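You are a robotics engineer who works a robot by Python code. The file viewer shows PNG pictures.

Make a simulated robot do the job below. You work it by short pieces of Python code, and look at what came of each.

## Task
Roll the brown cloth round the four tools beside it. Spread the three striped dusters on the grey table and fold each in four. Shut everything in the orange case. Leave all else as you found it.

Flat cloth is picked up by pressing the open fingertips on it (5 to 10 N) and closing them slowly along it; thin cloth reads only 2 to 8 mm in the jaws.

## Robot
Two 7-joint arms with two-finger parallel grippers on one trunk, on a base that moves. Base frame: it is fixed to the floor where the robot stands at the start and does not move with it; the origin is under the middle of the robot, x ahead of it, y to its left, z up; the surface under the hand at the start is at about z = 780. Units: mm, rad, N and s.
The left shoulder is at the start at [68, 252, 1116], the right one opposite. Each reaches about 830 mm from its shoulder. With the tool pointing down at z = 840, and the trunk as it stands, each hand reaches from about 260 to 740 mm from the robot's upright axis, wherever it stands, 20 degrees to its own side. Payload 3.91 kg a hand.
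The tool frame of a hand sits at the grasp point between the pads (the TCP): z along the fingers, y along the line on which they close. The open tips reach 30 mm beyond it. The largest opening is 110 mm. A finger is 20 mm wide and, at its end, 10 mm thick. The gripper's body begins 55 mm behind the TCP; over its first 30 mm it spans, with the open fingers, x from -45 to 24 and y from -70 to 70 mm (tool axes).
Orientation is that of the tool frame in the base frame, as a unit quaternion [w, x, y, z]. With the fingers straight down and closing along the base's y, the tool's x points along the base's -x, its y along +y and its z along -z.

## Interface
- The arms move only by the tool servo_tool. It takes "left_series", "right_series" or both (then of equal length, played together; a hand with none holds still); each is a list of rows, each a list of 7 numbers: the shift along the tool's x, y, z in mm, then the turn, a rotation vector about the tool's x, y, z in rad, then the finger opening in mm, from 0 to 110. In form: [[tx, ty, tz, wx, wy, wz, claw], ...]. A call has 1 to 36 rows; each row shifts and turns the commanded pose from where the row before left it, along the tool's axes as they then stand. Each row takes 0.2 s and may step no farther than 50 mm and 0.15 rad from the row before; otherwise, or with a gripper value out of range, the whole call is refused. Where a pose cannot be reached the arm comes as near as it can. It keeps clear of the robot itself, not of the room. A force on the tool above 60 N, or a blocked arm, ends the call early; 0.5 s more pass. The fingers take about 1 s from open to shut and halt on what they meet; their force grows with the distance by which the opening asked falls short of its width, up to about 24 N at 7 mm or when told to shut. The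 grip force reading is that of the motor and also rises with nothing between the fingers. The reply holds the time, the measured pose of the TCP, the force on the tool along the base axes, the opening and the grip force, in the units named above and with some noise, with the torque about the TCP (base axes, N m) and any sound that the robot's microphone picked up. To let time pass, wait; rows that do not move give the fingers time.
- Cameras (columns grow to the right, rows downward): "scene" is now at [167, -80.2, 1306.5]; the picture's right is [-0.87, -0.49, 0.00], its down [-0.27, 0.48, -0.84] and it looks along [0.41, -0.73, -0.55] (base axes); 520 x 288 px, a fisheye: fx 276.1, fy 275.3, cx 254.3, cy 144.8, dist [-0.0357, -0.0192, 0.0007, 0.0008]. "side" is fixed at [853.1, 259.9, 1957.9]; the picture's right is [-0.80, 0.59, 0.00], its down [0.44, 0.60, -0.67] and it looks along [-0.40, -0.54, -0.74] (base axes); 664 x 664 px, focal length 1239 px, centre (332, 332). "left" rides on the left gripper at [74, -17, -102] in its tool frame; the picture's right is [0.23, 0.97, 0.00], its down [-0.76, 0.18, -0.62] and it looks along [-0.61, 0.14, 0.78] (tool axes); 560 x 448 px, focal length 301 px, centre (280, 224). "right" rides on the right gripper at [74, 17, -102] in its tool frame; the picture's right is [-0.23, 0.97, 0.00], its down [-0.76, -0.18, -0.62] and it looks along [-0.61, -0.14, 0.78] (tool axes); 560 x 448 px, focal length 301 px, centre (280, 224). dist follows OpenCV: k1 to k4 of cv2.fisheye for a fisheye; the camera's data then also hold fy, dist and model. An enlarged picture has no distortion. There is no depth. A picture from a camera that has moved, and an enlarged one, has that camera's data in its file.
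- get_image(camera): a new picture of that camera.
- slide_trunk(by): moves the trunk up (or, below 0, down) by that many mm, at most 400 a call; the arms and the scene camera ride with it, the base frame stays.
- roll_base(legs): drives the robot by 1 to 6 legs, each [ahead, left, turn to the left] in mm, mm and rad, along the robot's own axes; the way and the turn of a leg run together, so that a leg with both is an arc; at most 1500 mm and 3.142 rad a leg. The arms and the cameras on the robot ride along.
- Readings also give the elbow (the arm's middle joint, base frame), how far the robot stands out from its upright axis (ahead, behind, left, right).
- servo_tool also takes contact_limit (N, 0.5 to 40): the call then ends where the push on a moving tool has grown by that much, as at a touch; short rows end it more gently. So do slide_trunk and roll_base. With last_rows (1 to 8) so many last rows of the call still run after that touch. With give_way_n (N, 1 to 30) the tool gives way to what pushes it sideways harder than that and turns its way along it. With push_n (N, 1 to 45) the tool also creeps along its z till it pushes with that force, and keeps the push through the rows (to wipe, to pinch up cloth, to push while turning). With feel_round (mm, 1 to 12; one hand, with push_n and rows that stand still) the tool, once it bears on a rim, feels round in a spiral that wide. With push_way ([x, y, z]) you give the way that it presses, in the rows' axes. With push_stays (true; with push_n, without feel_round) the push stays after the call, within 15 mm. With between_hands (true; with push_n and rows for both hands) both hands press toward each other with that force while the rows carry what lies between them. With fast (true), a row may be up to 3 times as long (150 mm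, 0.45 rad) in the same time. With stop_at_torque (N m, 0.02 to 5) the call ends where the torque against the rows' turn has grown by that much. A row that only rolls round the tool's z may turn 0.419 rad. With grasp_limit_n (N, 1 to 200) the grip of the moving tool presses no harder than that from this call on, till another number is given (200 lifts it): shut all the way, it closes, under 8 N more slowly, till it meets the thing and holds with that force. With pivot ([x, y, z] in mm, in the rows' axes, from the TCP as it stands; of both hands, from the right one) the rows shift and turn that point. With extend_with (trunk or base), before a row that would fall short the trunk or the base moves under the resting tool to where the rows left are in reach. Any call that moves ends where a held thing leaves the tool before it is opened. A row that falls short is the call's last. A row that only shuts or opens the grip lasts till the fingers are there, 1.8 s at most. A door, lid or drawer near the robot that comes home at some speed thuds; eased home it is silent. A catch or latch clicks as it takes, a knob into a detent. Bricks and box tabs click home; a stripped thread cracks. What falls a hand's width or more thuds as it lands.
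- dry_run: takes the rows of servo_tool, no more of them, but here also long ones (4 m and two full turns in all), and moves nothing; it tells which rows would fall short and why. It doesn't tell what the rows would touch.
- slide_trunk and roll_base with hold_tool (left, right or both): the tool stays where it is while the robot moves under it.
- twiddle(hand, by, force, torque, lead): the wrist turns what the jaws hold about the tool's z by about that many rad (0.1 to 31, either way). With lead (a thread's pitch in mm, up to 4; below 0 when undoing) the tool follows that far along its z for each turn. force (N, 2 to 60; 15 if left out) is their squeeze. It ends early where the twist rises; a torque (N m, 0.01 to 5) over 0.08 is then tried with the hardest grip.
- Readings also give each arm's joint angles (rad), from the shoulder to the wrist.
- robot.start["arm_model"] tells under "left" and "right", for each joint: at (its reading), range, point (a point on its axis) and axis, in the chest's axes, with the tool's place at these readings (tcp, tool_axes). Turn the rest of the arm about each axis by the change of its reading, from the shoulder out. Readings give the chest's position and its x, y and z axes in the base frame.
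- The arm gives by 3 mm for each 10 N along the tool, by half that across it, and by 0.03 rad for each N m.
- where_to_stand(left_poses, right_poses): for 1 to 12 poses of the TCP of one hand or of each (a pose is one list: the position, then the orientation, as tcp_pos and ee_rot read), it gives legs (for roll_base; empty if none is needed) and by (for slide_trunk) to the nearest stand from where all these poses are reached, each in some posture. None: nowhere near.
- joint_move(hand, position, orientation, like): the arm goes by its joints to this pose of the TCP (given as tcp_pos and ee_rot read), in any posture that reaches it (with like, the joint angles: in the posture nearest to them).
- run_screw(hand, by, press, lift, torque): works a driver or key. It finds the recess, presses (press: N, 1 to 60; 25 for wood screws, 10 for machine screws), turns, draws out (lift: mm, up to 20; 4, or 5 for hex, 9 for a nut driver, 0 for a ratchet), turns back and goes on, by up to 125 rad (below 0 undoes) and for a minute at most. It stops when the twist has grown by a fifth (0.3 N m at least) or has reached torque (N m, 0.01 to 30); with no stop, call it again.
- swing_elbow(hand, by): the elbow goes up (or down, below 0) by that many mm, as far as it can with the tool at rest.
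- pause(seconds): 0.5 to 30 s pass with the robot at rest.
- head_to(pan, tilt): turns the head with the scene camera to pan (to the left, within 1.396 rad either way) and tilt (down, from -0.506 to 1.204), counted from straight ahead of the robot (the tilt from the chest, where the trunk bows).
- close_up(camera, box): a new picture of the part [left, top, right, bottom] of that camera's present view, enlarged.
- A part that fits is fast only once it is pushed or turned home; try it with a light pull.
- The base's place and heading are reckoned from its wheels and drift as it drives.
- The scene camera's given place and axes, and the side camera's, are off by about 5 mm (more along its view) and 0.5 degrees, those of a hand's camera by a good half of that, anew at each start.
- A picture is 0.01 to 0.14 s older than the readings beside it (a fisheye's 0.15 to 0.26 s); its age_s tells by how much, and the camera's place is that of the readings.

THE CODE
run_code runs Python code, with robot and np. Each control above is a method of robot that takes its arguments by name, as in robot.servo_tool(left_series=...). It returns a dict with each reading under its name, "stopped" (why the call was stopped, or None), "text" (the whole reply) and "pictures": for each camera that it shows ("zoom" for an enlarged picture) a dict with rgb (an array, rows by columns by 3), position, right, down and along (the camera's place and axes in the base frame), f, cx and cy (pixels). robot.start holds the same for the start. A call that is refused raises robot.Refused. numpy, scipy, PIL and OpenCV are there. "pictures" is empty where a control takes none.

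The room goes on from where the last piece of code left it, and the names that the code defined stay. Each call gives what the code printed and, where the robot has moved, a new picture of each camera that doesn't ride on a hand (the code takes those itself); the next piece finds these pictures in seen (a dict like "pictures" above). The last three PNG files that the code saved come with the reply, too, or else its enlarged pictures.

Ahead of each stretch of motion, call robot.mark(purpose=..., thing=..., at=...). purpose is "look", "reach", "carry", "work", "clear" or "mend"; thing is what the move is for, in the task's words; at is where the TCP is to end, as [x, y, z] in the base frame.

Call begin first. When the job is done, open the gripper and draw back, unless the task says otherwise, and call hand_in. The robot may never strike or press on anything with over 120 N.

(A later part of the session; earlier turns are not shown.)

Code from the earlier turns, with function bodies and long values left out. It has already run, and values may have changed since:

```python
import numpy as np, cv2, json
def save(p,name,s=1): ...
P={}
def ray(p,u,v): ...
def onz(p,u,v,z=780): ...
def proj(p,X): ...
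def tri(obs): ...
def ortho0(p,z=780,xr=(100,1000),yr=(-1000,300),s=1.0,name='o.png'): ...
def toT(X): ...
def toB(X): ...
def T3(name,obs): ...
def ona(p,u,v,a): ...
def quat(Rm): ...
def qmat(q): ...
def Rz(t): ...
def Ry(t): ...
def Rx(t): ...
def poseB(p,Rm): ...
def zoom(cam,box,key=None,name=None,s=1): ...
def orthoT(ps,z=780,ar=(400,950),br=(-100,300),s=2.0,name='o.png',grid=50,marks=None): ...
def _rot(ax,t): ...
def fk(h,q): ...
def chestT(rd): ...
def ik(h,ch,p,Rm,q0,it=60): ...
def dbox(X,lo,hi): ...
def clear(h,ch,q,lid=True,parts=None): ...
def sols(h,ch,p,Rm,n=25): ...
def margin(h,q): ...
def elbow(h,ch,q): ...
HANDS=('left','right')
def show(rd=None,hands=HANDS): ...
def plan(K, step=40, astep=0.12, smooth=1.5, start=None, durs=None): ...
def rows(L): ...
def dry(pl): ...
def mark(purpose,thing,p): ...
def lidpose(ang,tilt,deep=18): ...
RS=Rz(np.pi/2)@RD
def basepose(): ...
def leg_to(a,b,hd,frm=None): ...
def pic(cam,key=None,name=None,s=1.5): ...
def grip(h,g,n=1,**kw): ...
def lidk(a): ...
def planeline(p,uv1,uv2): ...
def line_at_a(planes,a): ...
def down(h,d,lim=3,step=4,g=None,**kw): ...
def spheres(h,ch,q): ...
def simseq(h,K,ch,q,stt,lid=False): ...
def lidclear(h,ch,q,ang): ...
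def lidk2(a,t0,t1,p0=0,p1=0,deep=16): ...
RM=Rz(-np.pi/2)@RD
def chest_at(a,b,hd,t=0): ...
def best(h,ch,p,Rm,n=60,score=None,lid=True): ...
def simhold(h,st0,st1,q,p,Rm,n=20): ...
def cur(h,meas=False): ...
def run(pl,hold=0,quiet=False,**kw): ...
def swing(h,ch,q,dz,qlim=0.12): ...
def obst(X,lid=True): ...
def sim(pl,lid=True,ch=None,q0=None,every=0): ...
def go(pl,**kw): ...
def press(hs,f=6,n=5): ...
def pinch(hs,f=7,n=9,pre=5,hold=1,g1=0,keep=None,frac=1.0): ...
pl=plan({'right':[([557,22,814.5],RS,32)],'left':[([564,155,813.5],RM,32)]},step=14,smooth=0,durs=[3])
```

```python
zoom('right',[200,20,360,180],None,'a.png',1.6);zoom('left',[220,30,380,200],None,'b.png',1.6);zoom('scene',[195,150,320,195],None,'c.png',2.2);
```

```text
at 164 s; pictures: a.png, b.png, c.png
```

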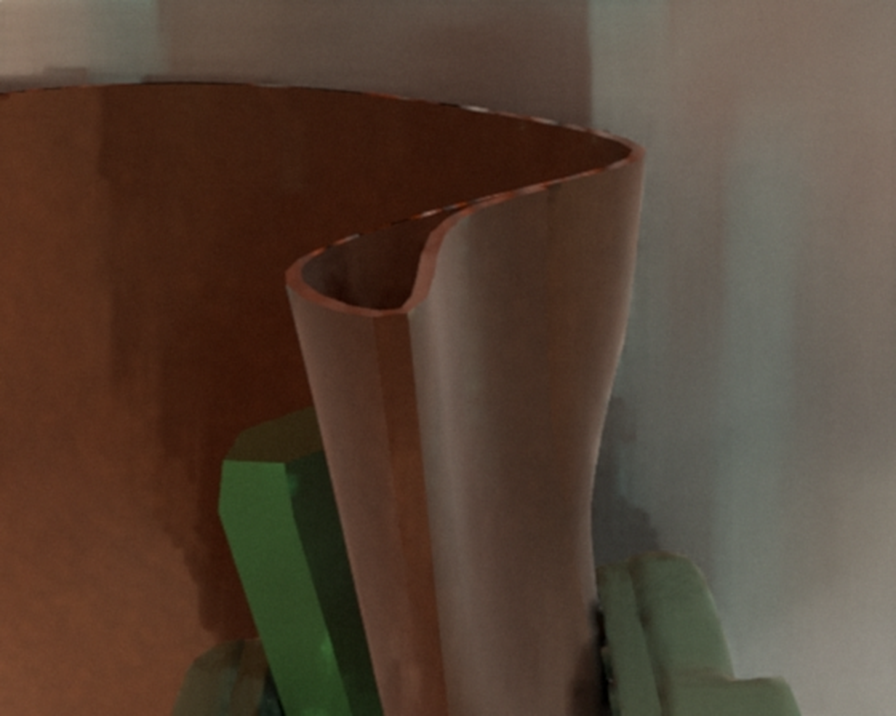

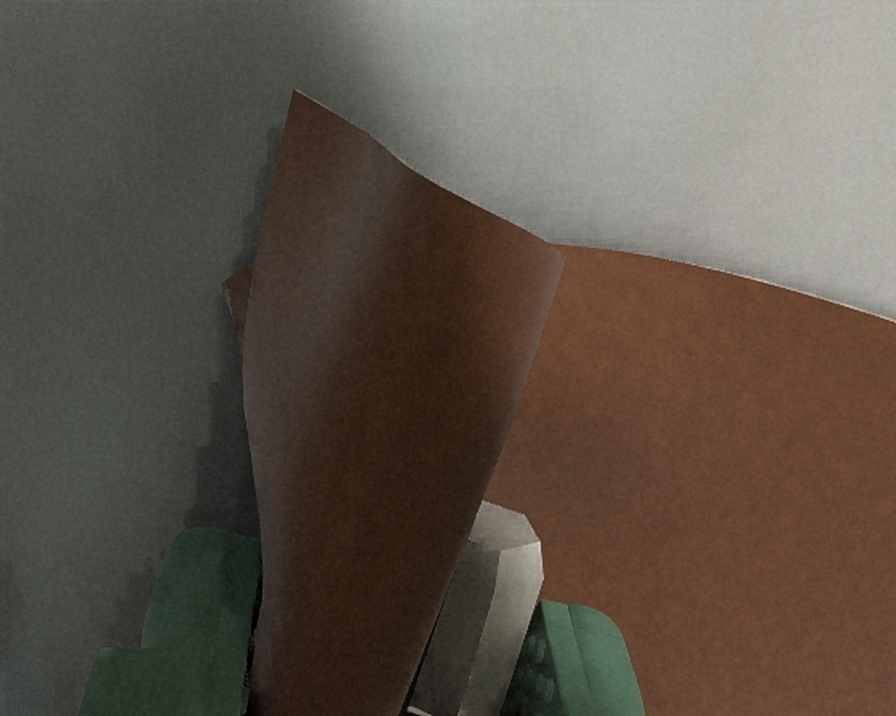

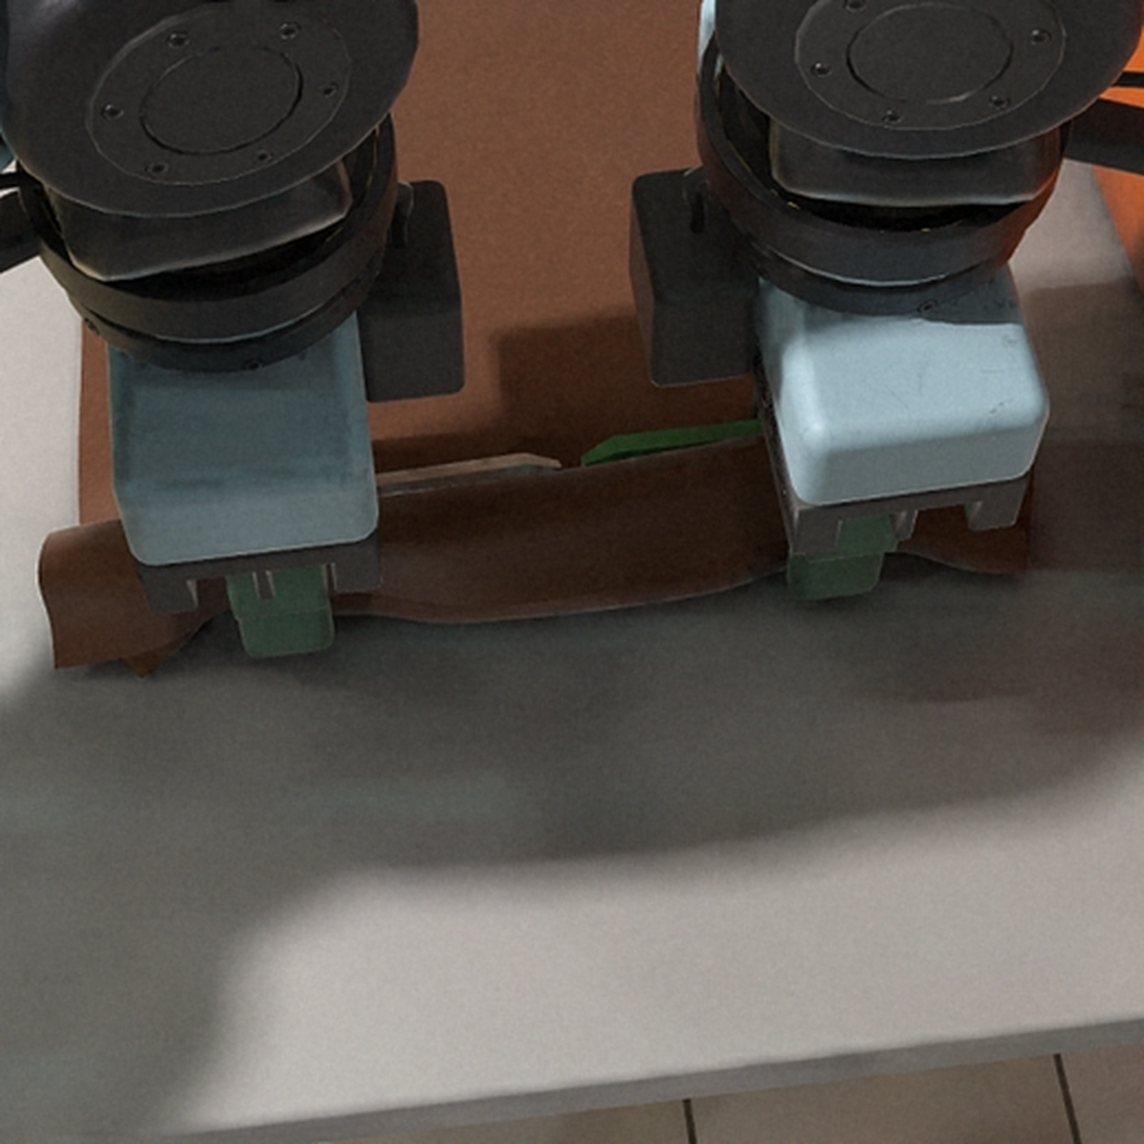

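```python
mark('work','brown cloth',[625,22,842])
def nf(a_near,b,z,g,Rm): return ([a_near+g/2,b,z],Rm,g)
pl=plan({'right':[nf(540.5,22,816,56,RS),nf(543,22,832,60,RS),nf(550,22,845,60,RS),nf(566,22,849,60,RS),nf(596,22,843,60,RS)],
         'left':[nf(548,155,815,56,RM),nf(550.5,155,831,60,RM),nf(557,155,844,60,RM),nf(573,155,848,60,RM),nf(603,155,842,60,RM)]},step=8,smooth=1,durs=[3,0,0,0,0])
go(pl,grasp_limit_n=200)
pic('right','R42','r.png');pic('left','L15','l.png');zoom('scene',[190,100,330,240],'sc12','a.png',1.6);
```

```text
sim right worst (11, 'caseL', 'cam', 0) arm (52, 'lid', 'elbow', 0) ok True q [2.13, 0.35, -2.08, 1.56, 1.69, -1.1, -0.44]
 sim left worst (87, 'table', 'body', 0) arm (155, 'cream', 'fore', 0) ok True q [1.69, 0.25, -1.45, 1.42, 1.25, -1.56, -0.38]
dry 14 rows: every row is in reach
t 167.6 stopped: None | base [108.5 139.1] -0.032 chest z 1157.0
  right p [626.1  21.9 842.2] z [-0.01, 0.0, -1.0] x [0.0, -1.0, -0.0] F [-0.2  0.2 -0.1] op 59.8 gf 0.0 el [ 481.6 -214.9 1167. ] q [2.12, 0.35, -2.07, 1.56, 1.69, -1.11, -0.45]
  left p [632.5 153.8 842. ] z [-0.0, -0.0, -1.0] x [0.0, 1.0, -0.0] F [-0.8 -0.4  0.1] op 59.8 gf 0.1 el [ 493.6  429.4 1046.1] q [1.7, 0.24, -1.46, 1.42, 1.26, -1.56, -0.38]
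   * left joints allow a turn about the tool's z of [2.618, -3.665]
   * right joints allow a turn about the tool's z of [3.665, -2.443]
   * stops so far 1
at 168 s; pictures: scene, side, r.png, l.png, a.png
```

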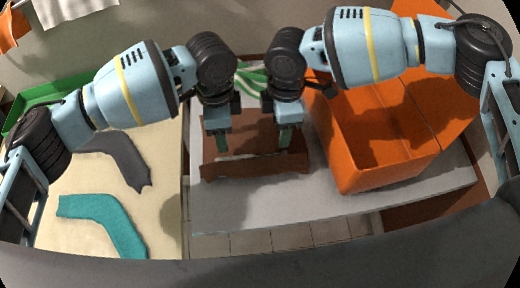

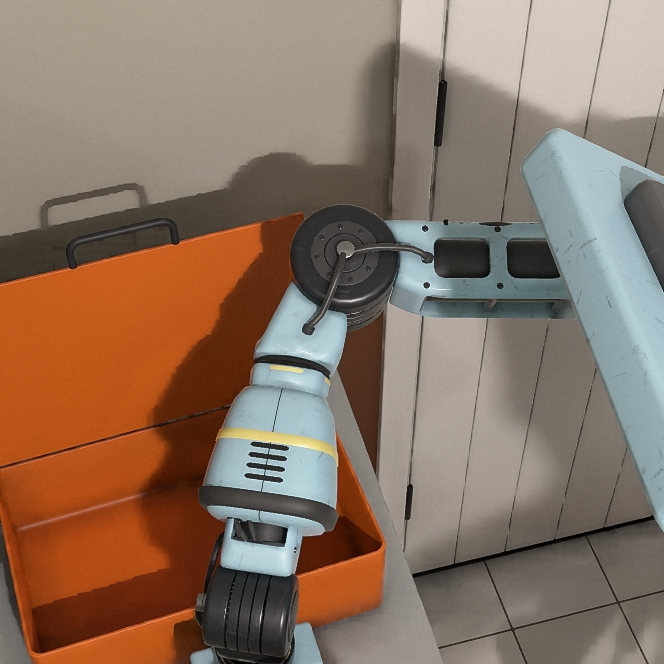

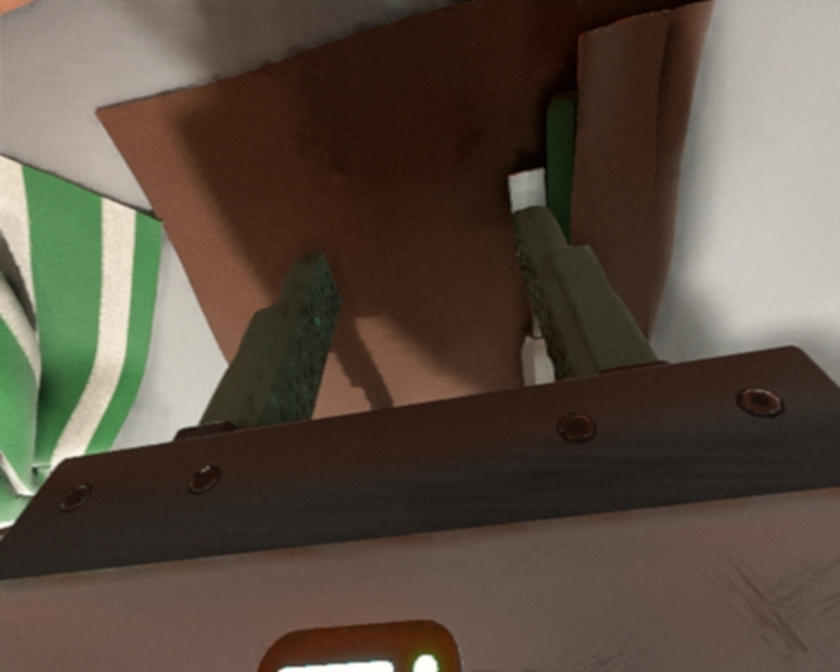

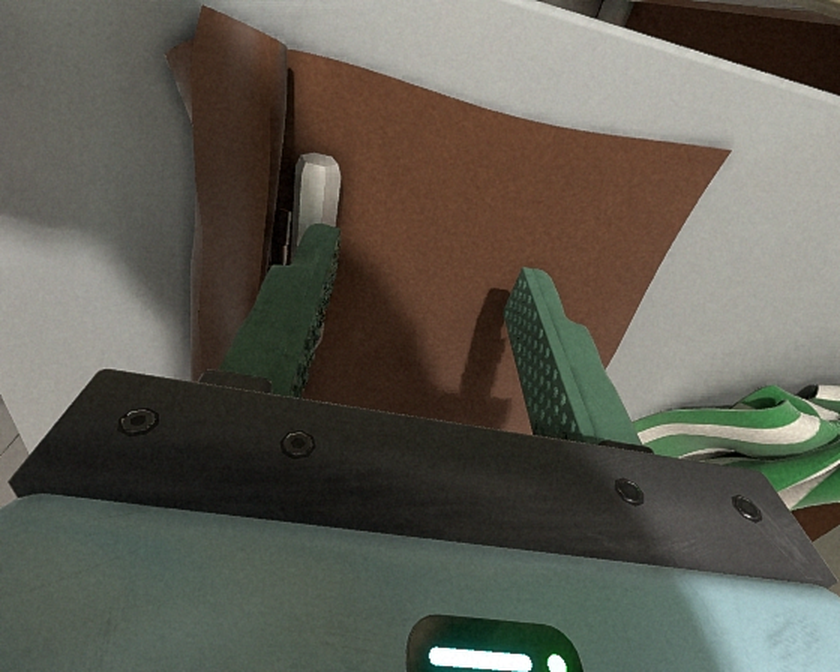

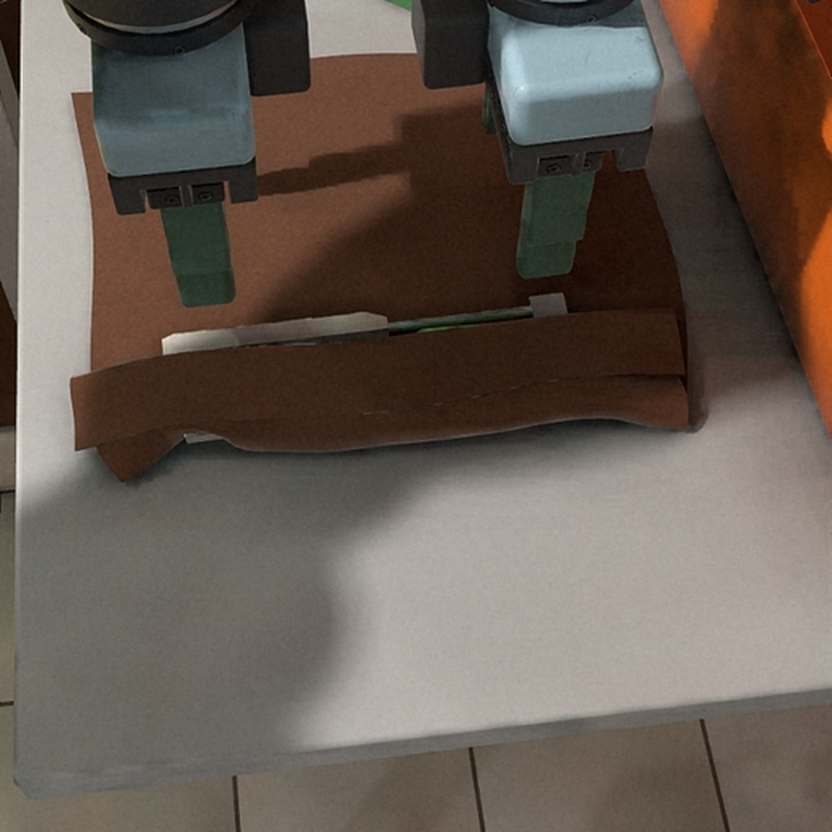

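```python
zoom('scene',[197,150,245,195],'sc13','a.png',1.9);zoom('left',[90,0,250,280],None,'b.png',1.6);zoom('scene',[265,140,320,190],'sc14','c.png',1.9);
```

```text
at 168 s; pictures: a.png, b.png, c.png
```

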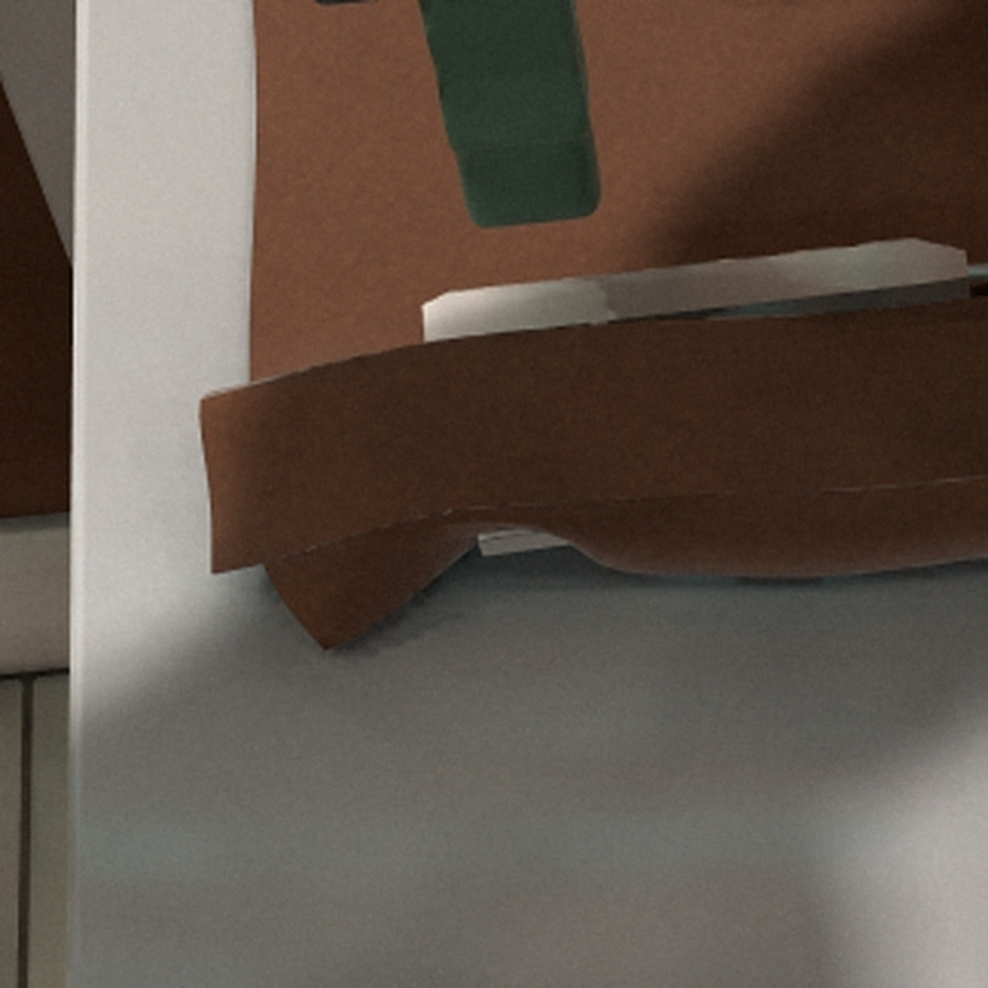

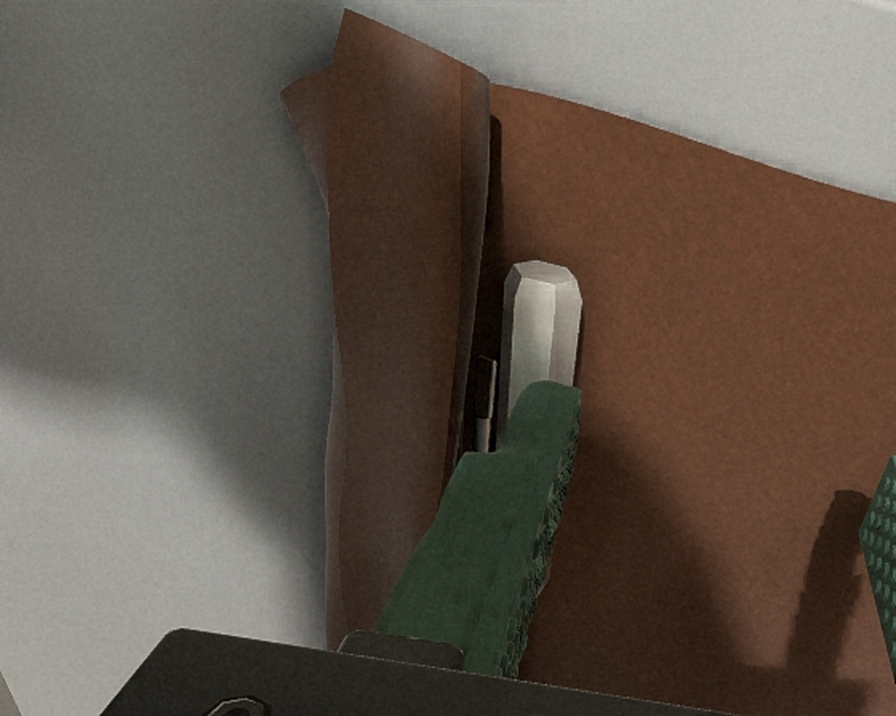

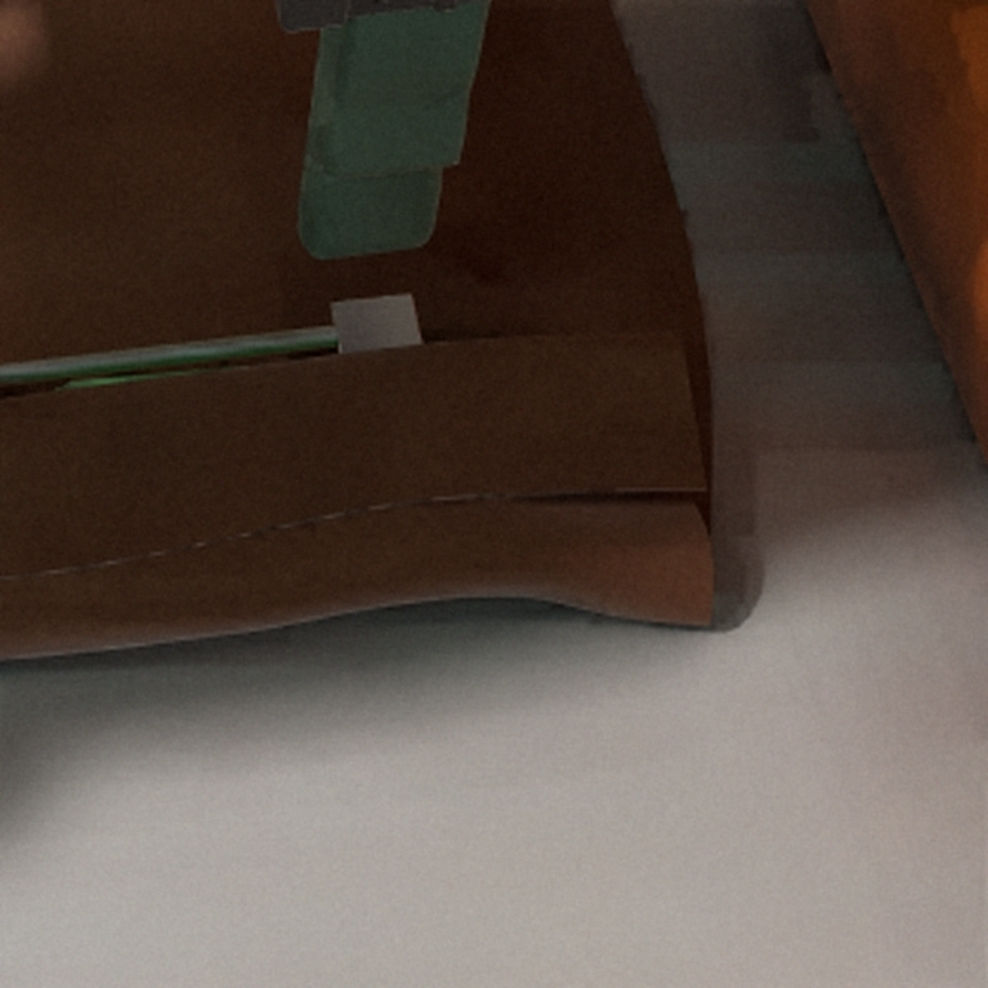

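```python
print(toT(onz(P['R42'],98/1.5,109/1.5,783)),toT(onz(P['R42'],160/1.5,222/1.5,783)),toT(onz(P['L15'],730/1.5,151/1.5,783)),toT(onz(P['L15'],668/1.5,250/1.5,783)))
mark('reach','brown cloth',[685,-8,812])
pl=plan({'right':[([684,-10,832],RS,54)],'left':[([694,180,832],RM,54)]},step=25,smooth=1)
go(pl,quiet=True)
pic('right','R43');pic('left','L16')
orthoT(P['R43'],z=783,ar=(560,780),br=(-100,100),s=4,name='c.png',grid=20);
orthoT(P['L16'],z=783,ar=(560,780),br=(60,260),s=4,name='d.png',grid=20);
```

```text
[717.4 -43.4 783. ] [720.2  -4.1 783. ] [729.1 206.1 783. ] [729.5 167.4 783. ]
 sim right worst (23, 'caseL', 'cam', 3) arm (63, 'lid', 'elbow', 1) ok True q [2.06, 0.33, -2.05, 1.3, 1.75, -1.13, -0.68]
 sim left worst (106, 'table', 'body', 4) arm (172, 'wallB', 'wrist', 4) ok True q [1.71, 0.2, -1.45, 1.15, 1.27, -1.5, -0.6]
dry 4 rows: every row is in reach
at 169 s; pictures: scene, side, c.png, d.png
```

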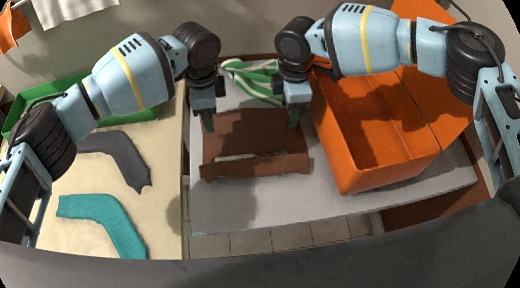

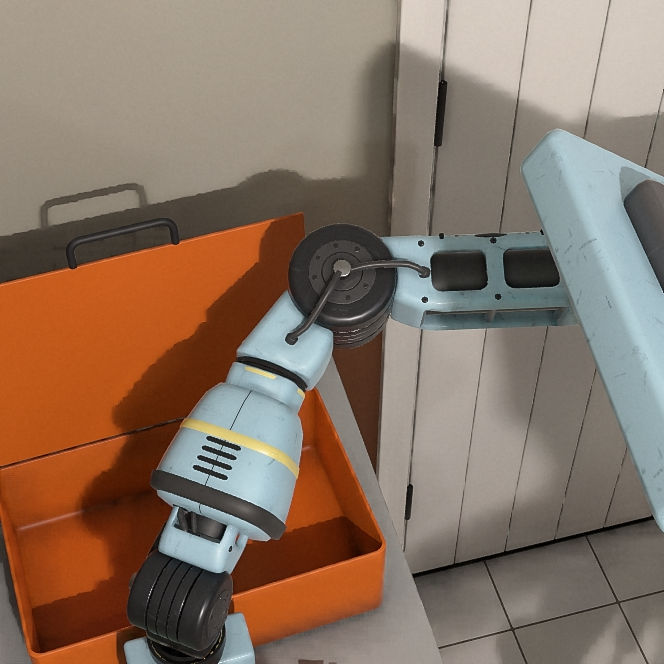

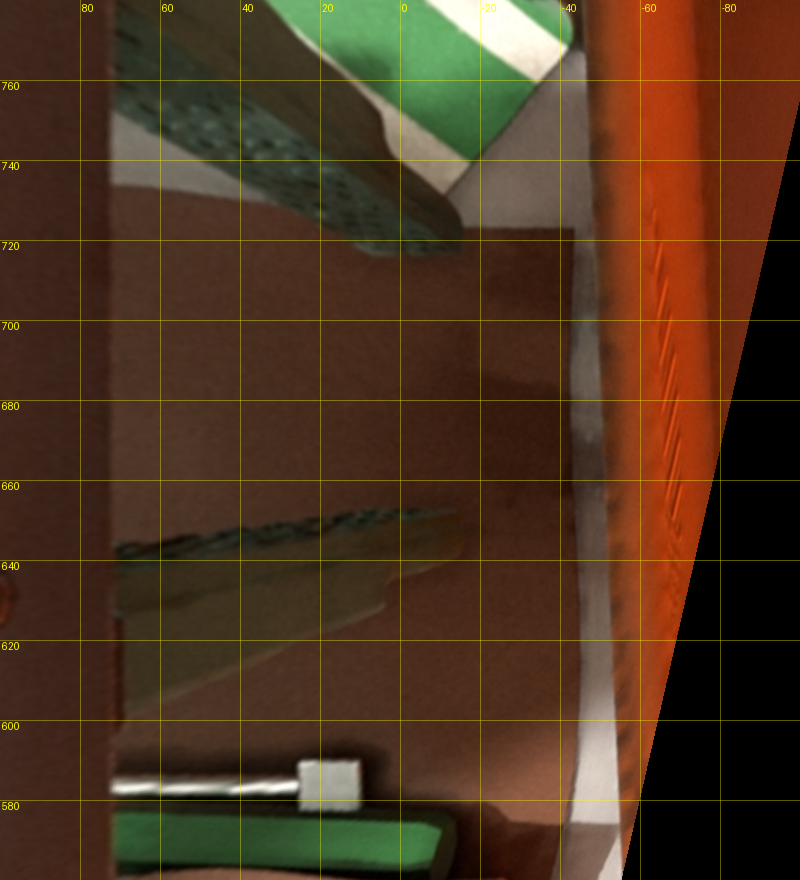

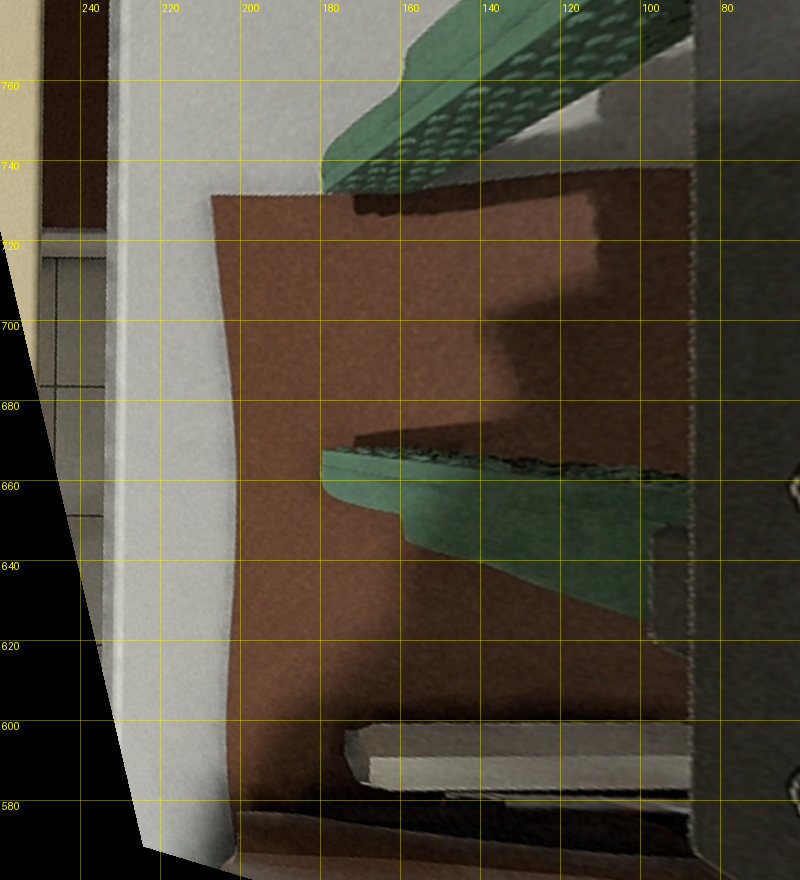

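```python
go(plan({'right':[([688,-19,814],RS,50)],'left':[([699,181,813],RM,50)]},step=12,smooth=1),quiet=True)
mark('work','brown cloth',[672,-19,811])
pinch(HANDS,keep=[-1,0,0],frac=0.6)
pic('right','R44','r.png');pic('left','L17','l.png');
```

```text
sim right worst (11, 'caseL', 'cam', 3) arm (63, 'lid', 'elbow', 1) ok True q [2.03, 0.33, -2.06, 1.26, 1.74, -1.11, -0.71]
 sim left worst (87, 'table', 'body', 3) arm (161, 'tray', 'fore', 3) ok True q [1.68, 0.18, -1.44, 1.09, 1.25, -1.47, -0.64]
dry 3 rows: every row is in reach
t 173.1 stopped: None | base [108.5 139.1] -0.03 chest z 1156.8
  left p [684.8 180.1 808.9] z [0.0, 0.01, -1.0] x [-0.0, 1.0, 0.01] F [ 1.1 -0.2  6.5] op 2.3 gf 24.5 el [ 491.9  416.8 1036.1] q [1.66, 0.21, -1.45, 1.16, 1.23, -1.48, -0.59]
  right p [674.7 -18.1 809.9] z [0.01, 0.01, -1.0] x [-0.01, -1.0, -0.01] F [1.  0.2 7.3] op 8.3 gf 10.2 el [ 481.  -218.3 1135. ] q [2.02, 0.36, -2.06, 1.33, 1.7, -1.09, -0.65]
   * left joints allow a turn about the tool's z of [2.443, -4.189]
   * right joints allow a turn about the tool's z of [3.84, -2.269]
   * stops so far 1
at 173 s; pictures: scene, side, r.png, l.png
```

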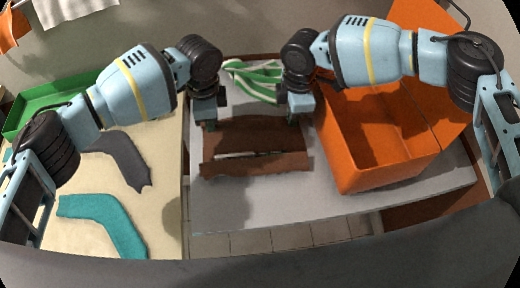

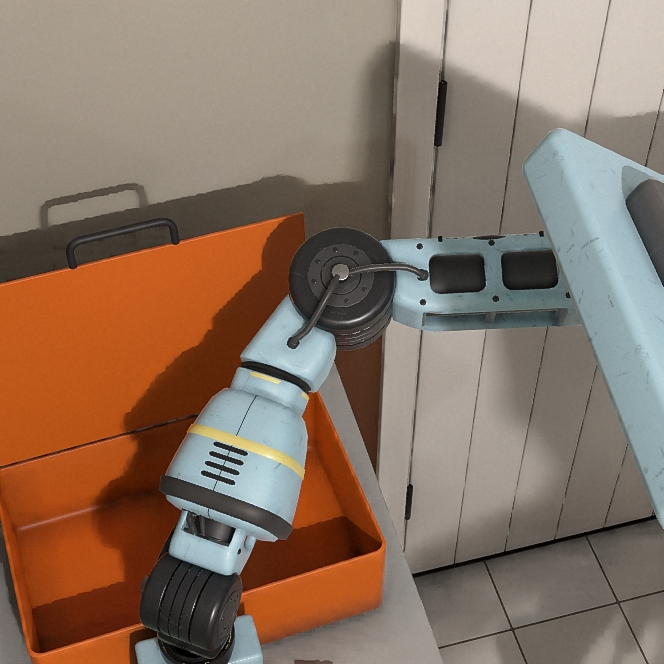

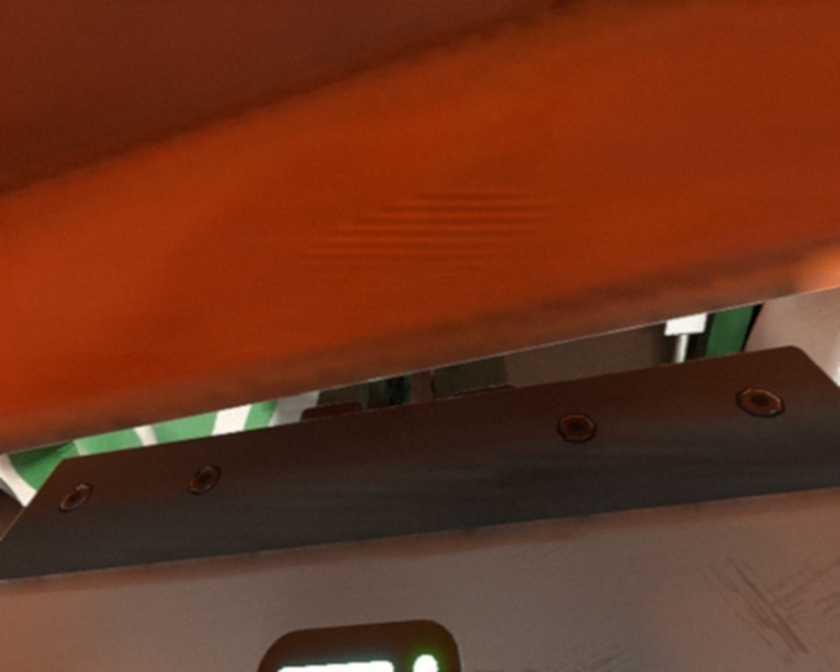

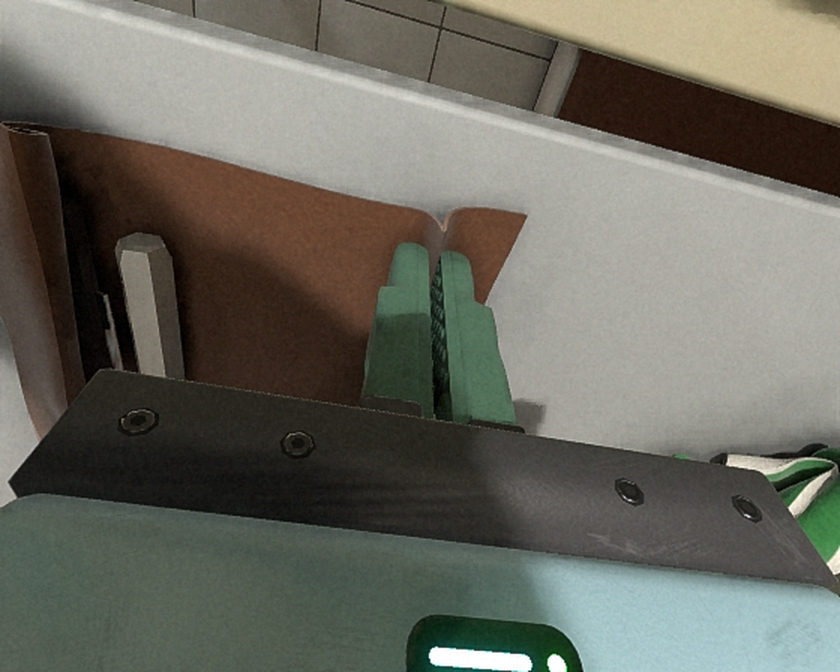

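```python
grip('right',0)
zoom('scene',[265,95,320,150],None,'a.png',1.8);
```

```text
t 173.3 stopped: None | base [108.5 139.1] -0.03 chest z 1156.8
  right p [674.7 -18.1 809.9] z [0.01, 0.01, -1.0] x [-0.01, -1.0, -0.01] F [1.2 0.3 6.7] op 8.3 gf 10.0 el [ 481.  -218.3 1135. ] q [2.02, 0.36, -2.06, 1.33, 1.7, -1.09, -0.65]
   * left_mean force [1.02, -0.82, 6.33]
   * right_mean force [1.27, -0.25, 7.0]
   * right joints allow a turn about the tool's z of [3.84, -2.269]
   * stops so far 1
at 173 s; pictures: scene, side, a.png
```

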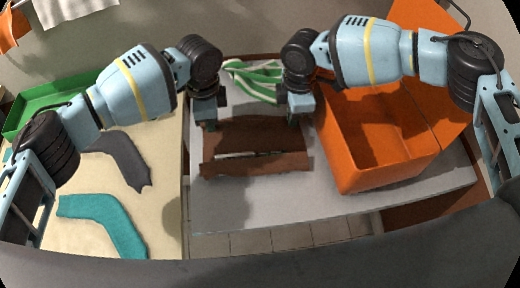

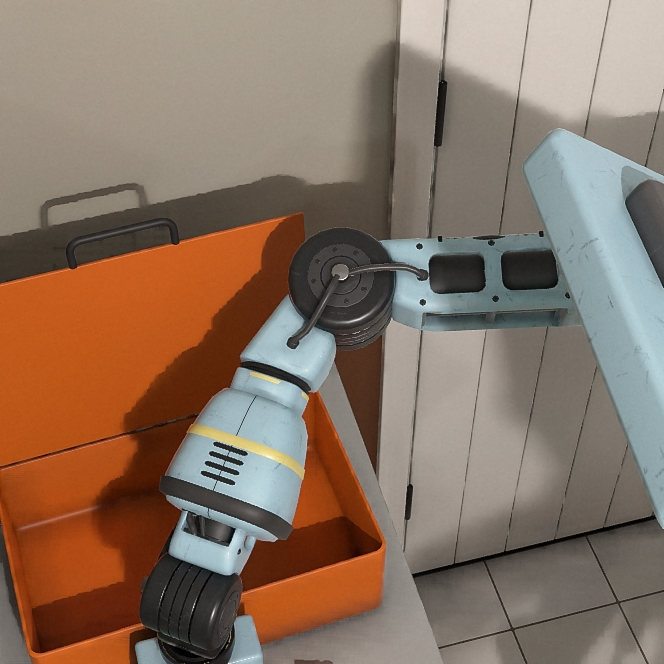

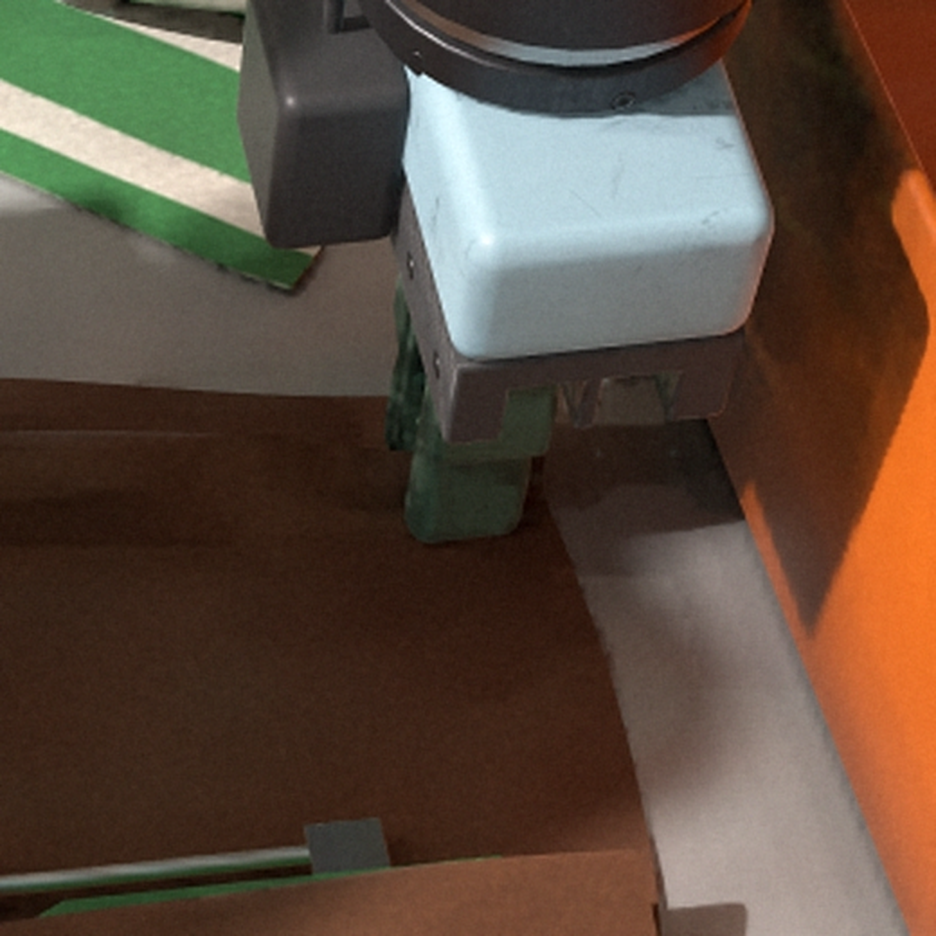

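```python
pl=plan({'right':[([673,-18,816],RS),([664,-15,840],RS)],'left':[([683,180,815],RM),([674,180,839],RM)]},step=[4,10],smooth=1)
go(pl,hold=1)
pic('right','R45','r.png');zoom('scene',[190,85,330,210],None,'a.png',1.6);
```

```text
sim right worst (5, 'caseL', 'cam', 0) arm (50, 'lid', 'elbow', 6) ok True q [2.09, 0.39, -2.05, 1.42, 1.71, -1.14, -0.62]
 sim left worst (81, 'table', 'body', 0) arm (156, 'cream', 'fore', 0) ok True q [1.7, 0.24, -1.42, 1.27, 1.25, -1.54, -0.53]
dry 6 rows: every row is in reach
t 175.0 stopped: None | base [108.5 139.1] -0.03 chest z 1156.8
  right p [663.  -15.6 838.6] z [-0.01, -0.0, -1.0] x [0.0, -1.0, 0.0] F [-0.2  0.2 -0.1] op 2.5 gf 24.0 el [ 477.8 -227.1 1153.1] q [2.08, 0.39, -2.04, 1.41, 1.71, -1.15, -0.62]
  left p [673.3 181.1 836.7] z [-0.0, -0.0, -1.0] x [-0.0, 1.0, -0.0] F [-0.3 -0.2 -0.2] op 2.3 gf 23.6 el [ 493.4  430.1 1045. ] q [1.69, 0.25, -1.42, 1.27, 1.25, -1.54, -0.53]
   * left joints allow a turn about the tool's z of [2.443, -4.014]
   * right joints allow a turn about the tool's z of [3.665, -2.269]
   * stops so far 1
at 175 s; pictures: scene, side, r.png, a.png
```

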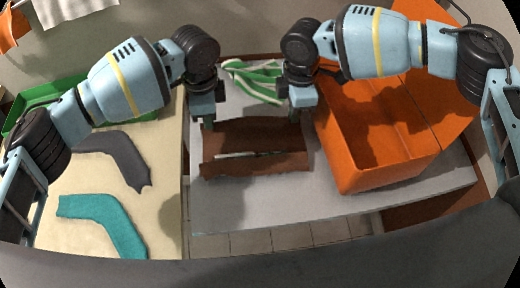

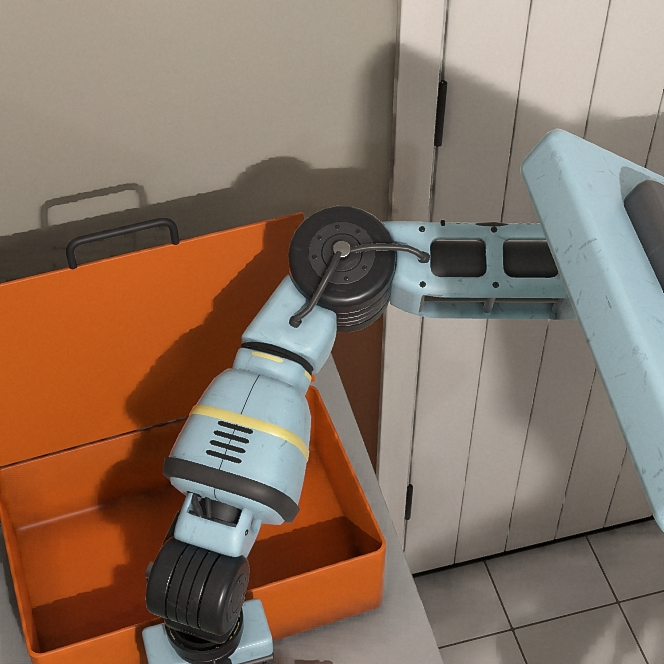

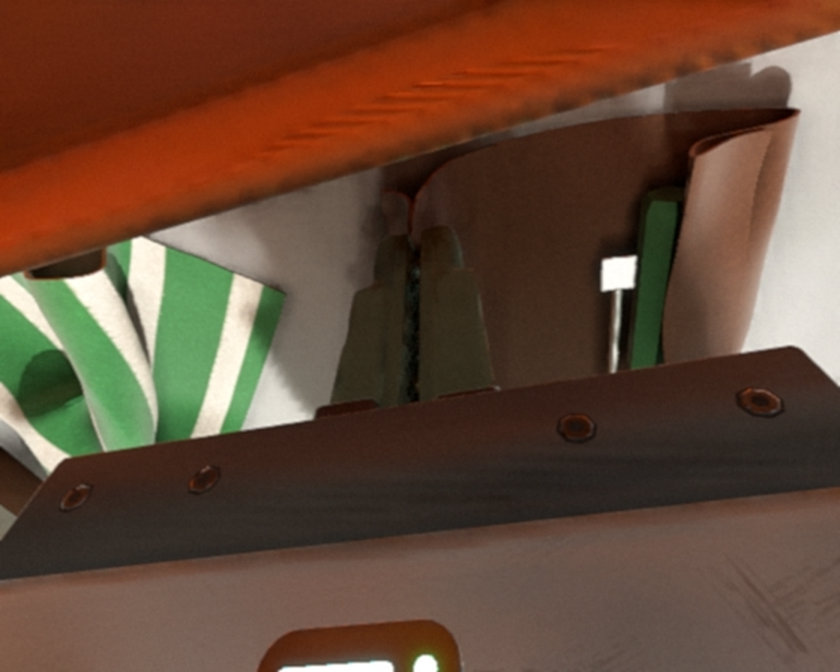

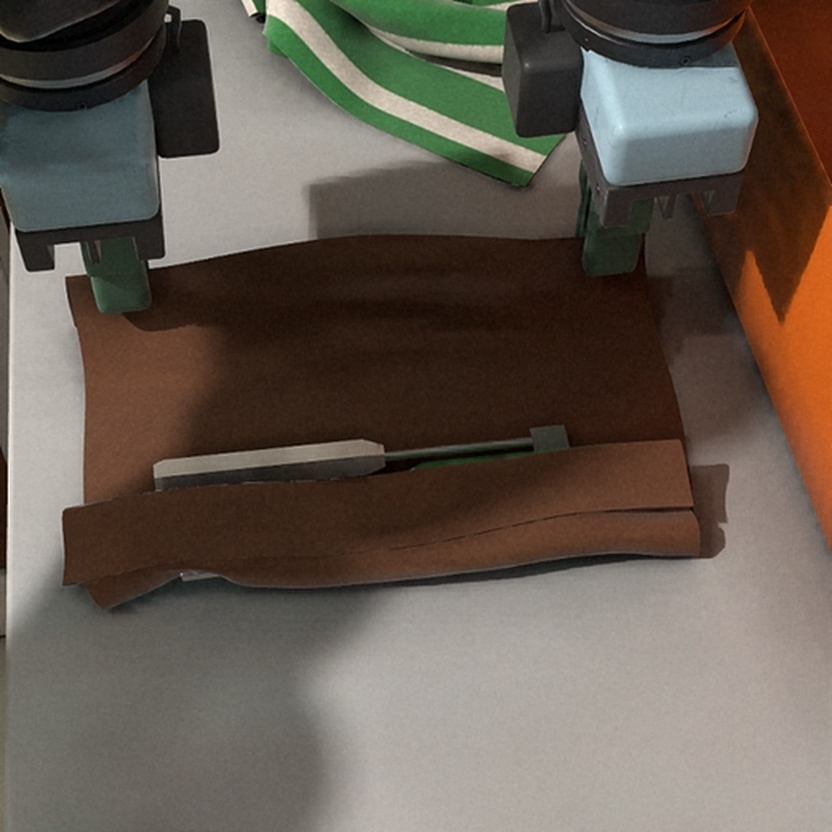

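```python
mark('work','brown cloth',[505,-10,836])
def tipk(a,b,zt,pitch,Rb,g=None):
    Rm=Ry(-pitch)@Rb;return (np.array([a,b,zt],float)-30*Rm[:,2],Rm,g)
A=[(640,836,0.0),(600,856,0.1),(565,850,0.2),(538,826,0.3),(522,815,0.35)]
pl=plan({'right':[tipk(a,-12,z,t,RS) for a,z,t in A],'left':[tipk(a+9,182,z-1,t,RM) for a,z,t in A]},step=[20,20,18,14,9],smooth=1)
go(pl)
pic('right','R46','r.png');pic('left','L18','l.png');zoom('scene',[190,120,330,250],None,'a.png',1.6);
```

```text
sim right worst (19, 'lid', 'elbow', 13) arm (19, 'lid', 'elbow', 13) ok True q [2.18, 0.55, -2.2, 2.26, 0.93, -1.14, 0.31]
 sim left worst (94, 'table', 'body', 13) arm (167, 'cream', 'fore', 13) ok True q [1.61, 0.43, -1.58, 2.11, 0.81, -1.65, 0.12]
dry 13 rows: every row is in reach
t 178.1 stopped: None | base [108.4 139. ] -0.032 chest z 1156.3
  right p [511.7 -12.5 843.3] z [0.35, 0.0, -0.94] x [0.0, -1.0, 0.0] F [-0.3  0.1 -0.1] op 2.5 gf 24.2 el [ 454.2 -277.8 1177.9] q [2.18, 0.55, -2.21, 2.26, 0.92, -1.14, 0.31]
  left p [520.9 181.4 842.1] z [0.34, 0.0, -0.94] x [-0.0, 1.0, 0.0] F [0.2 0.8 0.3] op 2.3 gf 24.1 el [ 471.1  489.1 1021.9] q [1.61, 0.43, -1.58, 2.11, 0.81, -1.66, 0.12]
   * left joints allow a turn about the tool's z of [3.84, -3.316]
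   * right joints allow a turn about the tool's z of [3.84, -3.491]
   * stops so far 1
at 178 s; pictures: scene, side, r.png, l.png, a.png
```

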